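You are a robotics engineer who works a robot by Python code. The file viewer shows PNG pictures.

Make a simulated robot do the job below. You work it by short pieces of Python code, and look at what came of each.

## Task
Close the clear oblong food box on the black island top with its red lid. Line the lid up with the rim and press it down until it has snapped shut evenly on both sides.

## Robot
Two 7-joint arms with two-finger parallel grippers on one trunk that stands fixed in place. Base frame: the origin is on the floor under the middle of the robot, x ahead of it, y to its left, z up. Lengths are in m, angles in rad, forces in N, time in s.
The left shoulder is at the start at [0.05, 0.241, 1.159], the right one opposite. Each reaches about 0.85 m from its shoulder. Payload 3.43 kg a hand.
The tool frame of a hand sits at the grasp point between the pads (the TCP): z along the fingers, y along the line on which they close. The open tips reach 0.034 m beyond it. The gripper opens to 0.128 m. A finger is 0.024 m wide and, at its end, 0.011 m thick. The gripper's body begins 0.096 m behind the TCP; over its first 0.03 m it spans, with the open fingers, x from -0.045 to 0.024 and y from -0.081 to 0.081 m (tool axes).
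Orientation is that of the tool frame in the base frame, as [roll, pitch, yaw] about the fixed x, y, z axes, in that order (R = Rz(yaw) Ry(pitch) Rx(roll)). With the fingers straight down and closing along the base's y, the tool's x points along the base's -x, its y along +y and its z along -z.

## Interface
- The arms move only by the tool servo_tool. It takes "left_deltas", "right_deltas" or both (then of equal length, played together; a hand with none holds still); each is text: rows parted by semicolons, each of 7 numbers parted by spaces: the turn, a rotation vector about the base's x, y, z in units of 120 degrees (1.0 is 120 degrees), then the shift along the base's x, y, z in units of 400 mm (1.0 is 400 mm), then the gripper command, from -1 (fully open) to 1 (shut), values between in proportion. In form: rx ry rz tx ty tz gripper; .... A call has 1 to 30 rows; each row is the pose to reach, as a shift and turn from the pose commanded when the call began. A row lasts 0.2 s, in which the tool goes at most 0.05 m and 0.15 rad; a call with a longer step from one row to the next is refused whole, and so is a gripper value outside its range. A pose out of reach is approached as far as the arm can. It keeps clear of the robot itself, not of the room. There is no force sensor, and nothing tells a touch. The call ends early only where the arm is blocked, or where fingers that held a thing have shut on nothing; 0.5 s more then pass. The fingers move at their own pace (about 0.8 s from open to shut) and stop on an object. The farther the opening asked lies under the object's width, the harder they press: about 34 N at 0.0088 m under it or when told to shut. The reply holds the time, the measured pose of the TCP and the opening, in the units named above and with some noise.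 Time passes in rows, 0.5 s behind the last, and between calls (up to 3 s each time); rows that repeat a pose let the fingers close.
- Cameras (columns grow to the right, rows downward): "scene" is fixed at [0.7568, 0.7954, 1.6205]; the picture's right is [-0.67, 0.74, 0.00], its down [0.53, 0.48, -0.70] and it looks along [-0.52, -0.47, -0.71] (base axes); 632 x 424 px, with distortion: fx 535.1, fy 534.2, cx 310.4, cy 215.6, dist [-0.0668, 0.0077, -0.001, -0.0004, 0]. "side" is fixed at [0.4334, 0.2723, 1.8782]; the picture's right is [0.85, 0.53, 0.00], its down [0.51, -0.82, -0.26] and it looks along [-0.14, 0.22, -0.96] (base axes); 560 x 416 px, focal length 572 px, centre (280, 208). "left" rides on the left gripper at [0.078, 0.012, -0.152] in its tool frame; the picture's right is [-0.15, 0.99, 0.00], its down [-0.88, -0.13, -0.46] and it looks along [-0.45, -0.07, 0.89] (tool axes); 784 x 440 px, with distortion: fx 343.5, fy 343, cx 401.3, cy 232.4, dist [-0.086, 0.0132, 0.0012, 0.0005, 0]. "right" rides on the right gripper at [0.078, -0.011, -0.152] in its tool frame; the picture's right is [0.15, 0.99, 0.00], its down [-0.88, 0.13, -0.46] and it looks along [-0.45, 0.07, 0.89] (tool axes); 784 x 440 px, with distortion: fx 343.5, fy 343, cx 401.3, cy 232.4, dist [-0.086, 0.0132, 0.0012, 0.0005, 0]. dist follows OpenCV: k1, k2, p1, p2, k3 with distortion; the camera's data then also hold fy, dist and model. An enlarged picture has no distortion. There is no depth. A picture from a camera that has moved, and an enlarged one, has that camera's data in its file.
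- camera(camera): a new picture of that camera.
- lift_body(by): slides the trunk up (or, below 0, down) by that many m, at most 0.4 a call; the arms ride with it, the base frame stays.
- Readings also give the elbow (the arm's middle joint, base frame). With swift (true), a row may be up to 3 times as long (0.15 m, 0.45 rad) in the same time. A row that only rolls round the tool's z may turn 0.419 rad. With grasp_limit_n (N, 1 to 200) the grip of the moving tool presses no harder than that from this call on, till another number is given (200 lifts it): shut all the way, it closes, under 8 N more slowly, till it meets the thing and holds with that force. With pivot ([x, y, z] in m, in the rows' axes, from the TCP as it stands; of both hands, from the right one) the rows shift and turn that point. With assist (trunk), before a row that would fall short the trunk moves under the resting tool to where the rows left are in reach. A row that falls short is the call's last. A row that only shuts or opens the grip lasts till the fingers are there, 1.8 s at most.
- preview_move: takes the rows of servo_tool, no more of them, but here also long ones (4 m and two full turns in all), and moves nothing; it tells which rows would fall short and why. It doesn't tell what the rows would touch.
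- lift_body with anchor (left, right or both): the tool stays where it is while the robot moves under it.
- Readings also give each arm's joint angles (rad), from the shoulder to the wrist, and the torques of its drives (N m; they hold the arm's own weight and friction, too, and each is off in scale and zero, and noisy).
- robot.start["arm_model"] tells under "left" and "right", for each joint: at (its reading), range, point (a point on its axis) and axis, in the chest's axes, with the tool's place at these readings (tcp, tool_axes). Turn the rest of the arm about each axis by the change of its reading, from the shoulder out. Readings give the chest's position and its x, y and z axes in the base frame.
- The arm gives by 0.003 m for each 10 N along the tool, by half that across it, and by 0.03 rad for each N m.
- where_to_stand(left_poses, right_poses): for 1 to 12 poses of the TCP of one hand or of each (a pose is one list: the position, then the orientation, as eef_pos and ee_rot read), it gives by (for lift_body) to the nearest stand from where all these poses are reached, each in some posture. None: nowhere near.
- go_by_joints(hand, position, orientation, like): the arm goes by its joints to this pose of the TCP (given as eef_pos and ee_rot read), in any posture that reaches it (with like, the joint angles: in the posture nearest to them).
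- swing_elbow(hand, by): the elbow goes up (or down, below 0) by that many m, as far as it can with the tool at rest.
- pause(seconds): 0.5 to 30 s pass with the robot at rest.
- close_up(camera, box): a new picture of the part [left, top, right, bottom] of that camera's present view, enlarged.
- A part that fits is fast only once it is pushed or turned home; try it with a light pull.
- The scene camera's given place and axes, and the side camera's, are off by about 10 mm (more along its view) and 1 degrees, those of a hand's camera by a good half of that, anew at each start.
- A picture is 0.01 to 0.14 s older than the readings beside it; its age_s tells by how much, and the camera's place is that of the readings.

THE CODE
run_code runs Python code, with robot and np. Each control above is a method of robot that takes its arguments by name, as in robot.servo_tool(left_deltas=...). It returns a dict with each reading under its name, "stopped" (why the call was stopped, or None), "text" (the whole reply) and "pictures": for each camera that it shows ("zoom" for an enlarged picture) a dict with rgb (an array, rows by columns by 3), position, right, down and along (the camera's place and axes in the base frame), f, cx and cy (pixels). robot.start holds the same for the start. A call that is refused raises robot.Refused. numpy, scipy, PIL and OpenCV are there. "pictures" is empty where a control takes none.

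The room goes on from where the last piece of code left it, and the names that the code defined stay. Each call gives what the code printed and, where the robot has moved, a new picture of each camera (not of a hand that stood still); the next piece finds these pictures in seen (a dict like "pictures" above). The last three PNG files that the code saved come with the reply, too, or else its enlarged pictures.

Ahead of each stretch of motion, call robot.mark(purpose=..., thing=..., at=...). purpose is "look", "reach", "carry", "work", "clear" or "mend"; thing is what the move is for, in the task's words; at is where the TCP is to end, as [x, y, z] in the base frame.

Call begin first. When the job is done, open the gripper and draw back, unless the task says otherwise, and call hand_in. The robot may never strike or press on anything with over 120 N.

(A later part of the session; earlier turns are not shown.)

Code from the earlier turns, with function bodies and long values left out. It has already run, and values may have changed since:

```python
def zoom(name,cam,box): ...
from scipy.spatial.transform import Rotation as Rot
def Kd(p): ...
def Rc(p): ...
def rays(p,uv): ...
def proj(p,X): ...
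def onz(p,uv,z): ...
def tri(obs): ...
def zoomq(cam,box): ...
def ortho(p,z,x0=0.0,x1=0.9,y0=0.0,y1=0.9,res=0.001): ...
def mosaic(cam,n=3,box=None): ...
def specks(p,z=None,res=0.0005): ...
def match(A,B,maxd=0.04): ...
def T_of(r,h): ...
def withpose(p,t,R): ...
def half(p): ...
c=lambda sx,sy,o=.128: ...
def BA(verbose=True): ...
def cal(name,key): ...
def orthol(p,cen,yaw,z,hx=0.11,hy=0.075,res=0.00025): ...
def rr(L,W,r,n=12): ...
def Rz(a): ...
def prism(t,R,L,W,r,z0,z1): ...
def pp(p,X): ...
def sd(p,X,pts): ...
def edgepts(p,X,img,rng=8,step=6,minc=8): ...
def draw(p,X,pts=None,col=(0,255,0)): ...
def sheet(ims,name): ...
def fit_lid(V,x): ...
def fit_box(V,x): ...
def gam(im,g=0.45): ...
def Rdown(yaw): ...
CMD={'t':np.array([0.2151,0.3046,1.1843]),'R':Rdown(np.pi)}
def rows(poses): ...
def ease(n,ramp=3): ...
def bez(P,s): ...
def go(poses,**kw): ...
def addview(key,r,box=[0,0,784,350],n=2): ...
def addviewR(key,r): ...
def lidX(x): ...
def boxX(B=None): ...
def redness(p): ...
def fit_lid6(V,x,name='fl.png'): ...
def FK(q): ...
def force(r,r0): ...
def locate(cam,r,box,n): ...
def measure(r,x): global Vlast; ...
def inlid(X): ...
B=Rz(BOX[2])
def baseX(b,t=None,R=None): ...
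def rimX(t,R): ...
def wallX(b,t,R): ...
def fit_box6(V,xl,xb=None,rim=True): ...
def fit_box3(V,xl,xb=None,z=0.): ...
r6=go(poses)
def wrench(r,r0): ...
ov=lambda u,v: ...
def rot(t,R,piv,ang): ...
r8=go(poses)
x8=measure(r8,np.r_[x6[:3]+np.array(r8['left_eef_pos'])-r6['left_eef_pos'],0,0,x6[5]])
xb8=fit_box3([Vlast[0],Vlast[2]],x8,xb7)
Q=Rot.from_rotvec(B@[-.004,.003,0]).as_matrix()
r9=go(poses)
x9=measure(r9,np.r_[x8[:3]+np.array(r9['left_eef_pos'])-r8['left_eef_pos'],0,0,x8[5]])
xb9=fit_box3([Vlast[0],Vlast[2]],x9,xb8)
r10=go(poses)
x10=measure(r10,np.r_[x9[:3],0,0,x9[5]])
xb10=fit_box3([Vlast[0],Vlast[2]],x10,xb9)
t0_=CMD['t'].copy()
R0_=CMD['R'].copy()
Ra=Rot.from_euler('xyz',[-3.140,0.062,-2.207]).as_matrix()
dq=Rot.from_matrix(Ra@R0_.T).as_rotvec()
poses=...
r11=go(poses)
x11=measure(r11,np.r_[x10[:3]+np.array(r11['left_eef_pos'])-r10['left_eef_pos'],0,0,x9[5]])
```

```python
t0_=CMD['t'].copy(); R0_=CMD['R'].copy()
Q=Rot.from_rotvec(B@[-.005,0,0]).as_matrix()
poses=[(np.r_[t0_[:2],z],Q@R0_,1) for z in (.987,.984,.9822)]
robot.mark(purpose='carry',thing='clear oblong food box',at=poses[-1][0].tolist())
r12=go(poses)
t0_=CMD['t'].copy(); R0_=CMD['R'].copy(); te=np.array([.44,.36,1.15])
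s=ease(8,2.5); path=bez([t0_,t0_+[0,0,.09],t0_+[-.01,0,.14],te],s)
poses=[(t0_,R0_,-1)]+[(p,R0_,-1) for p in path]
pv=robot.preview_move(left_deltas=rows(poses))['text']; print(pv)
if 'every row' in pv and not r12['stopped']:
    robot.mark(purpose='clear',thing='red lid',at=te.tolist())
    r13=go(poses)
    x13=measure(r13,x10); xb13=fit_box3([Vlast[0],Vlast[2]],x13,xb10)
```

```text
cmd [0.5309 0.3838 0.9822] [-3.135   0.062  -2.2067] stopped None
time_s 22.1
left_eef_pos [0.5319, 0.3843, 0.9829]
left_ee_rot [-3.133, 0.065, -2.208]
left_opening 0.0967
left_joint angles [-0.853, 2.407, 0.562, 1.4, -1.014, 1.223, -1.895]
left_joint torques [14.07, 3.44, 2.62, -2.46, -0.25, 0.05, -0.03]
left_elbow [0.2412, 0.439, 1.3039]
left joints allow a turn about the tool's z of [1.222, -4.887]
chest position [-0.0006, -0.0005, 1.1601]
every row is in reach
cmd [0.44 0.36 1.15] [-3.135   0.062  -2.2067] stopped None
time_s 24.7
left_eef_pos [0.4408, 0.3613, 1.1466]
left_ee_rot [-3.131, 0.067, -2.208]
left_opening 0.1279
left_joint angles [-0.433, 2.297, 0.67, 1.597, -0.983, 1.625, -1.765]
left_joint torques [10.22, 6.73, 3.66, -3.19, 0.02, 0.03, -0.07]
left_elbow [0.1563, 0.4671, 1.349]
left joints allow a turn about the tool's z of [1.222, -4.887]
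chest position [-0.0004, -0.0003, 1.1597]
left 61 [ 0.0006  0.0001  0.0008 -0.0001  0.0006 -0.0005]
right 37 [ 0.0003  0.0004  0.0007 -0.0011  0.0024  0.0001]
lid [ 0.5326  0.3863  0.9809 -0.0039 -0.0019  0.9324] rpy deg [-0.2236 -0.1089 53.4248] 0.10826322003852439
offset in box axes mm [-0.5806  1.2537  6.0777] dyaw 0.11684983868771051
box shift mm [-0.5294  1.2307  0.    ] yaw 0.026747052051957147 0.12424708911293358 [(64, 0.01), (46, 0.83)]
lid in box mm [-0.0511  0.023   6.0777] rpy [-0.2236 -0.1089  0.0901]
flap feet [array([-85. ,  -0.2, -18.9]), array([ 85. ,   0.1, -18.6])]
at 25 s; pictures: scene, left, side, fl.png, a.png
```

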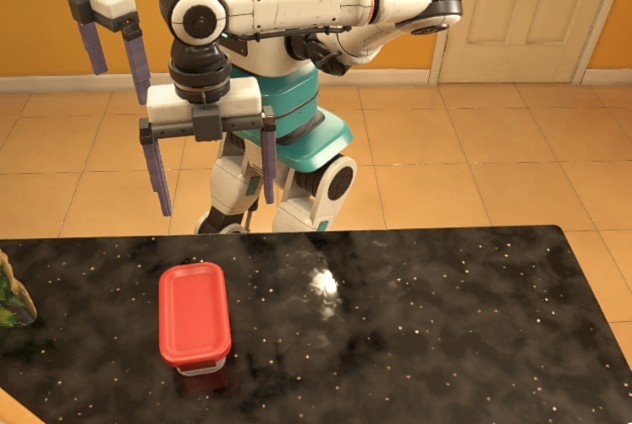

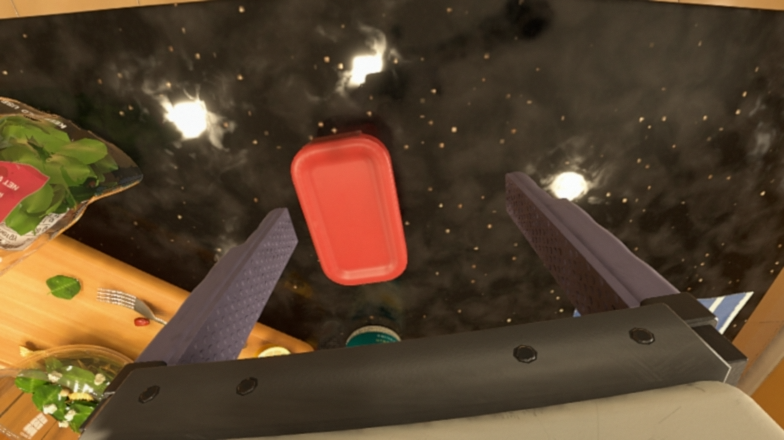

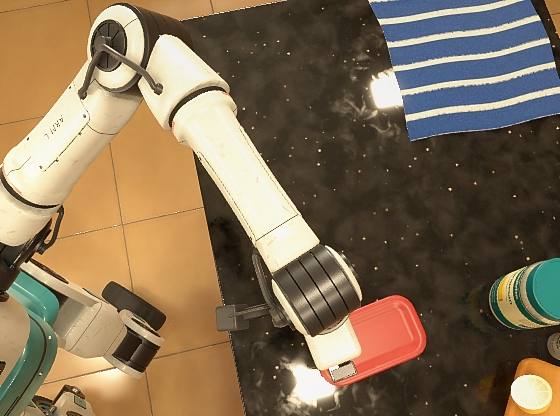

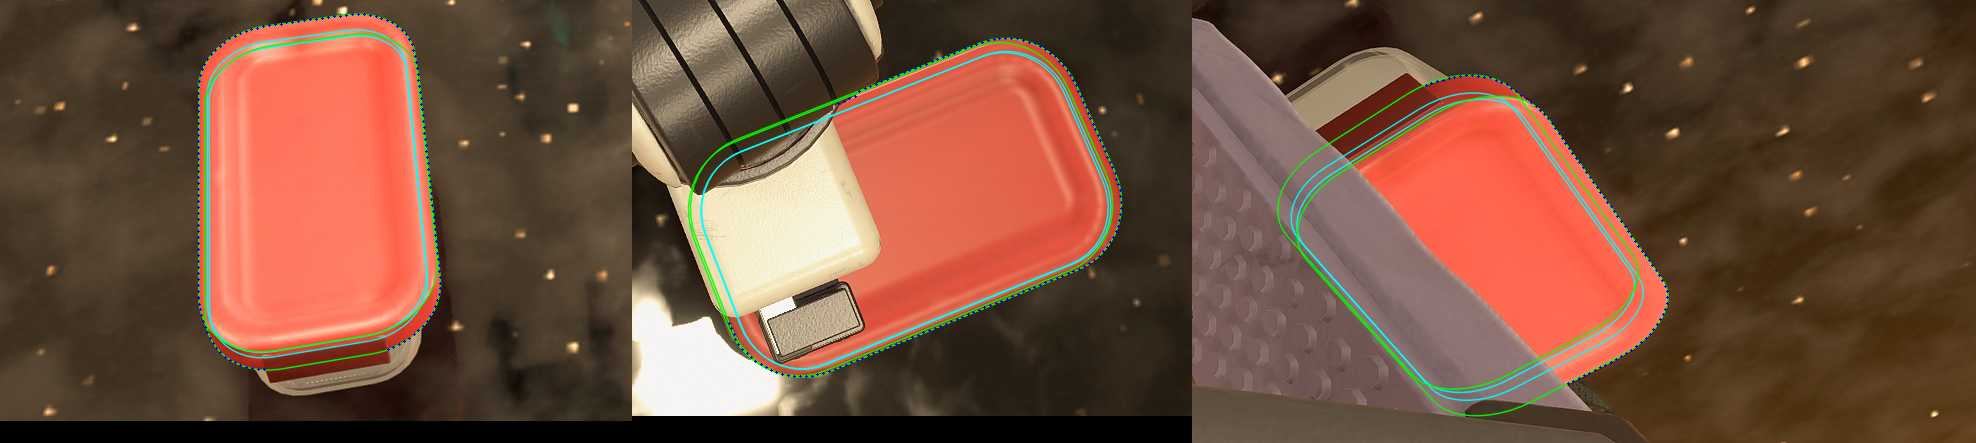

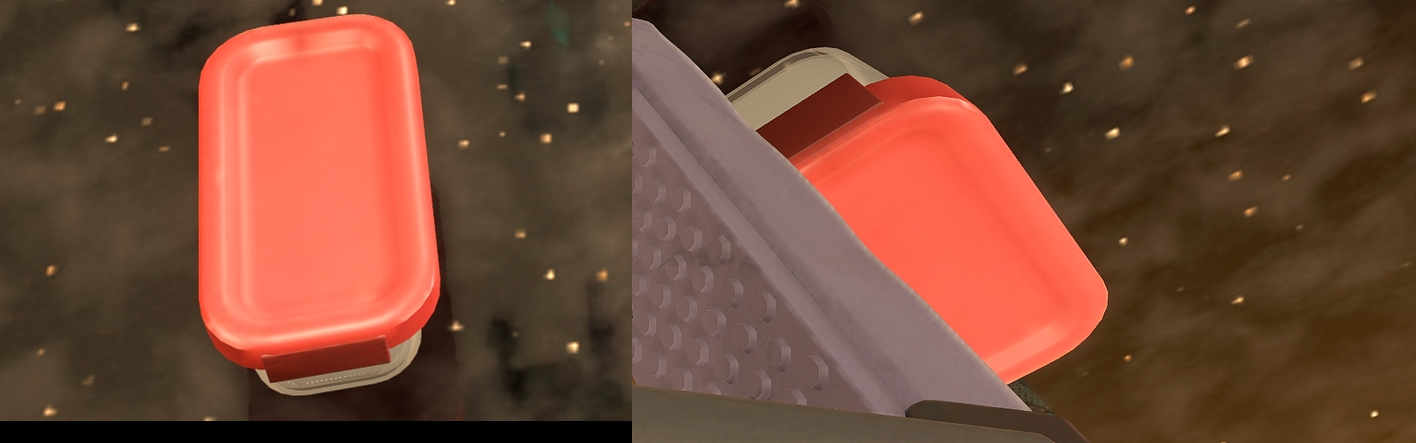

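Request:
hand_in()

```text
Handed in.
```

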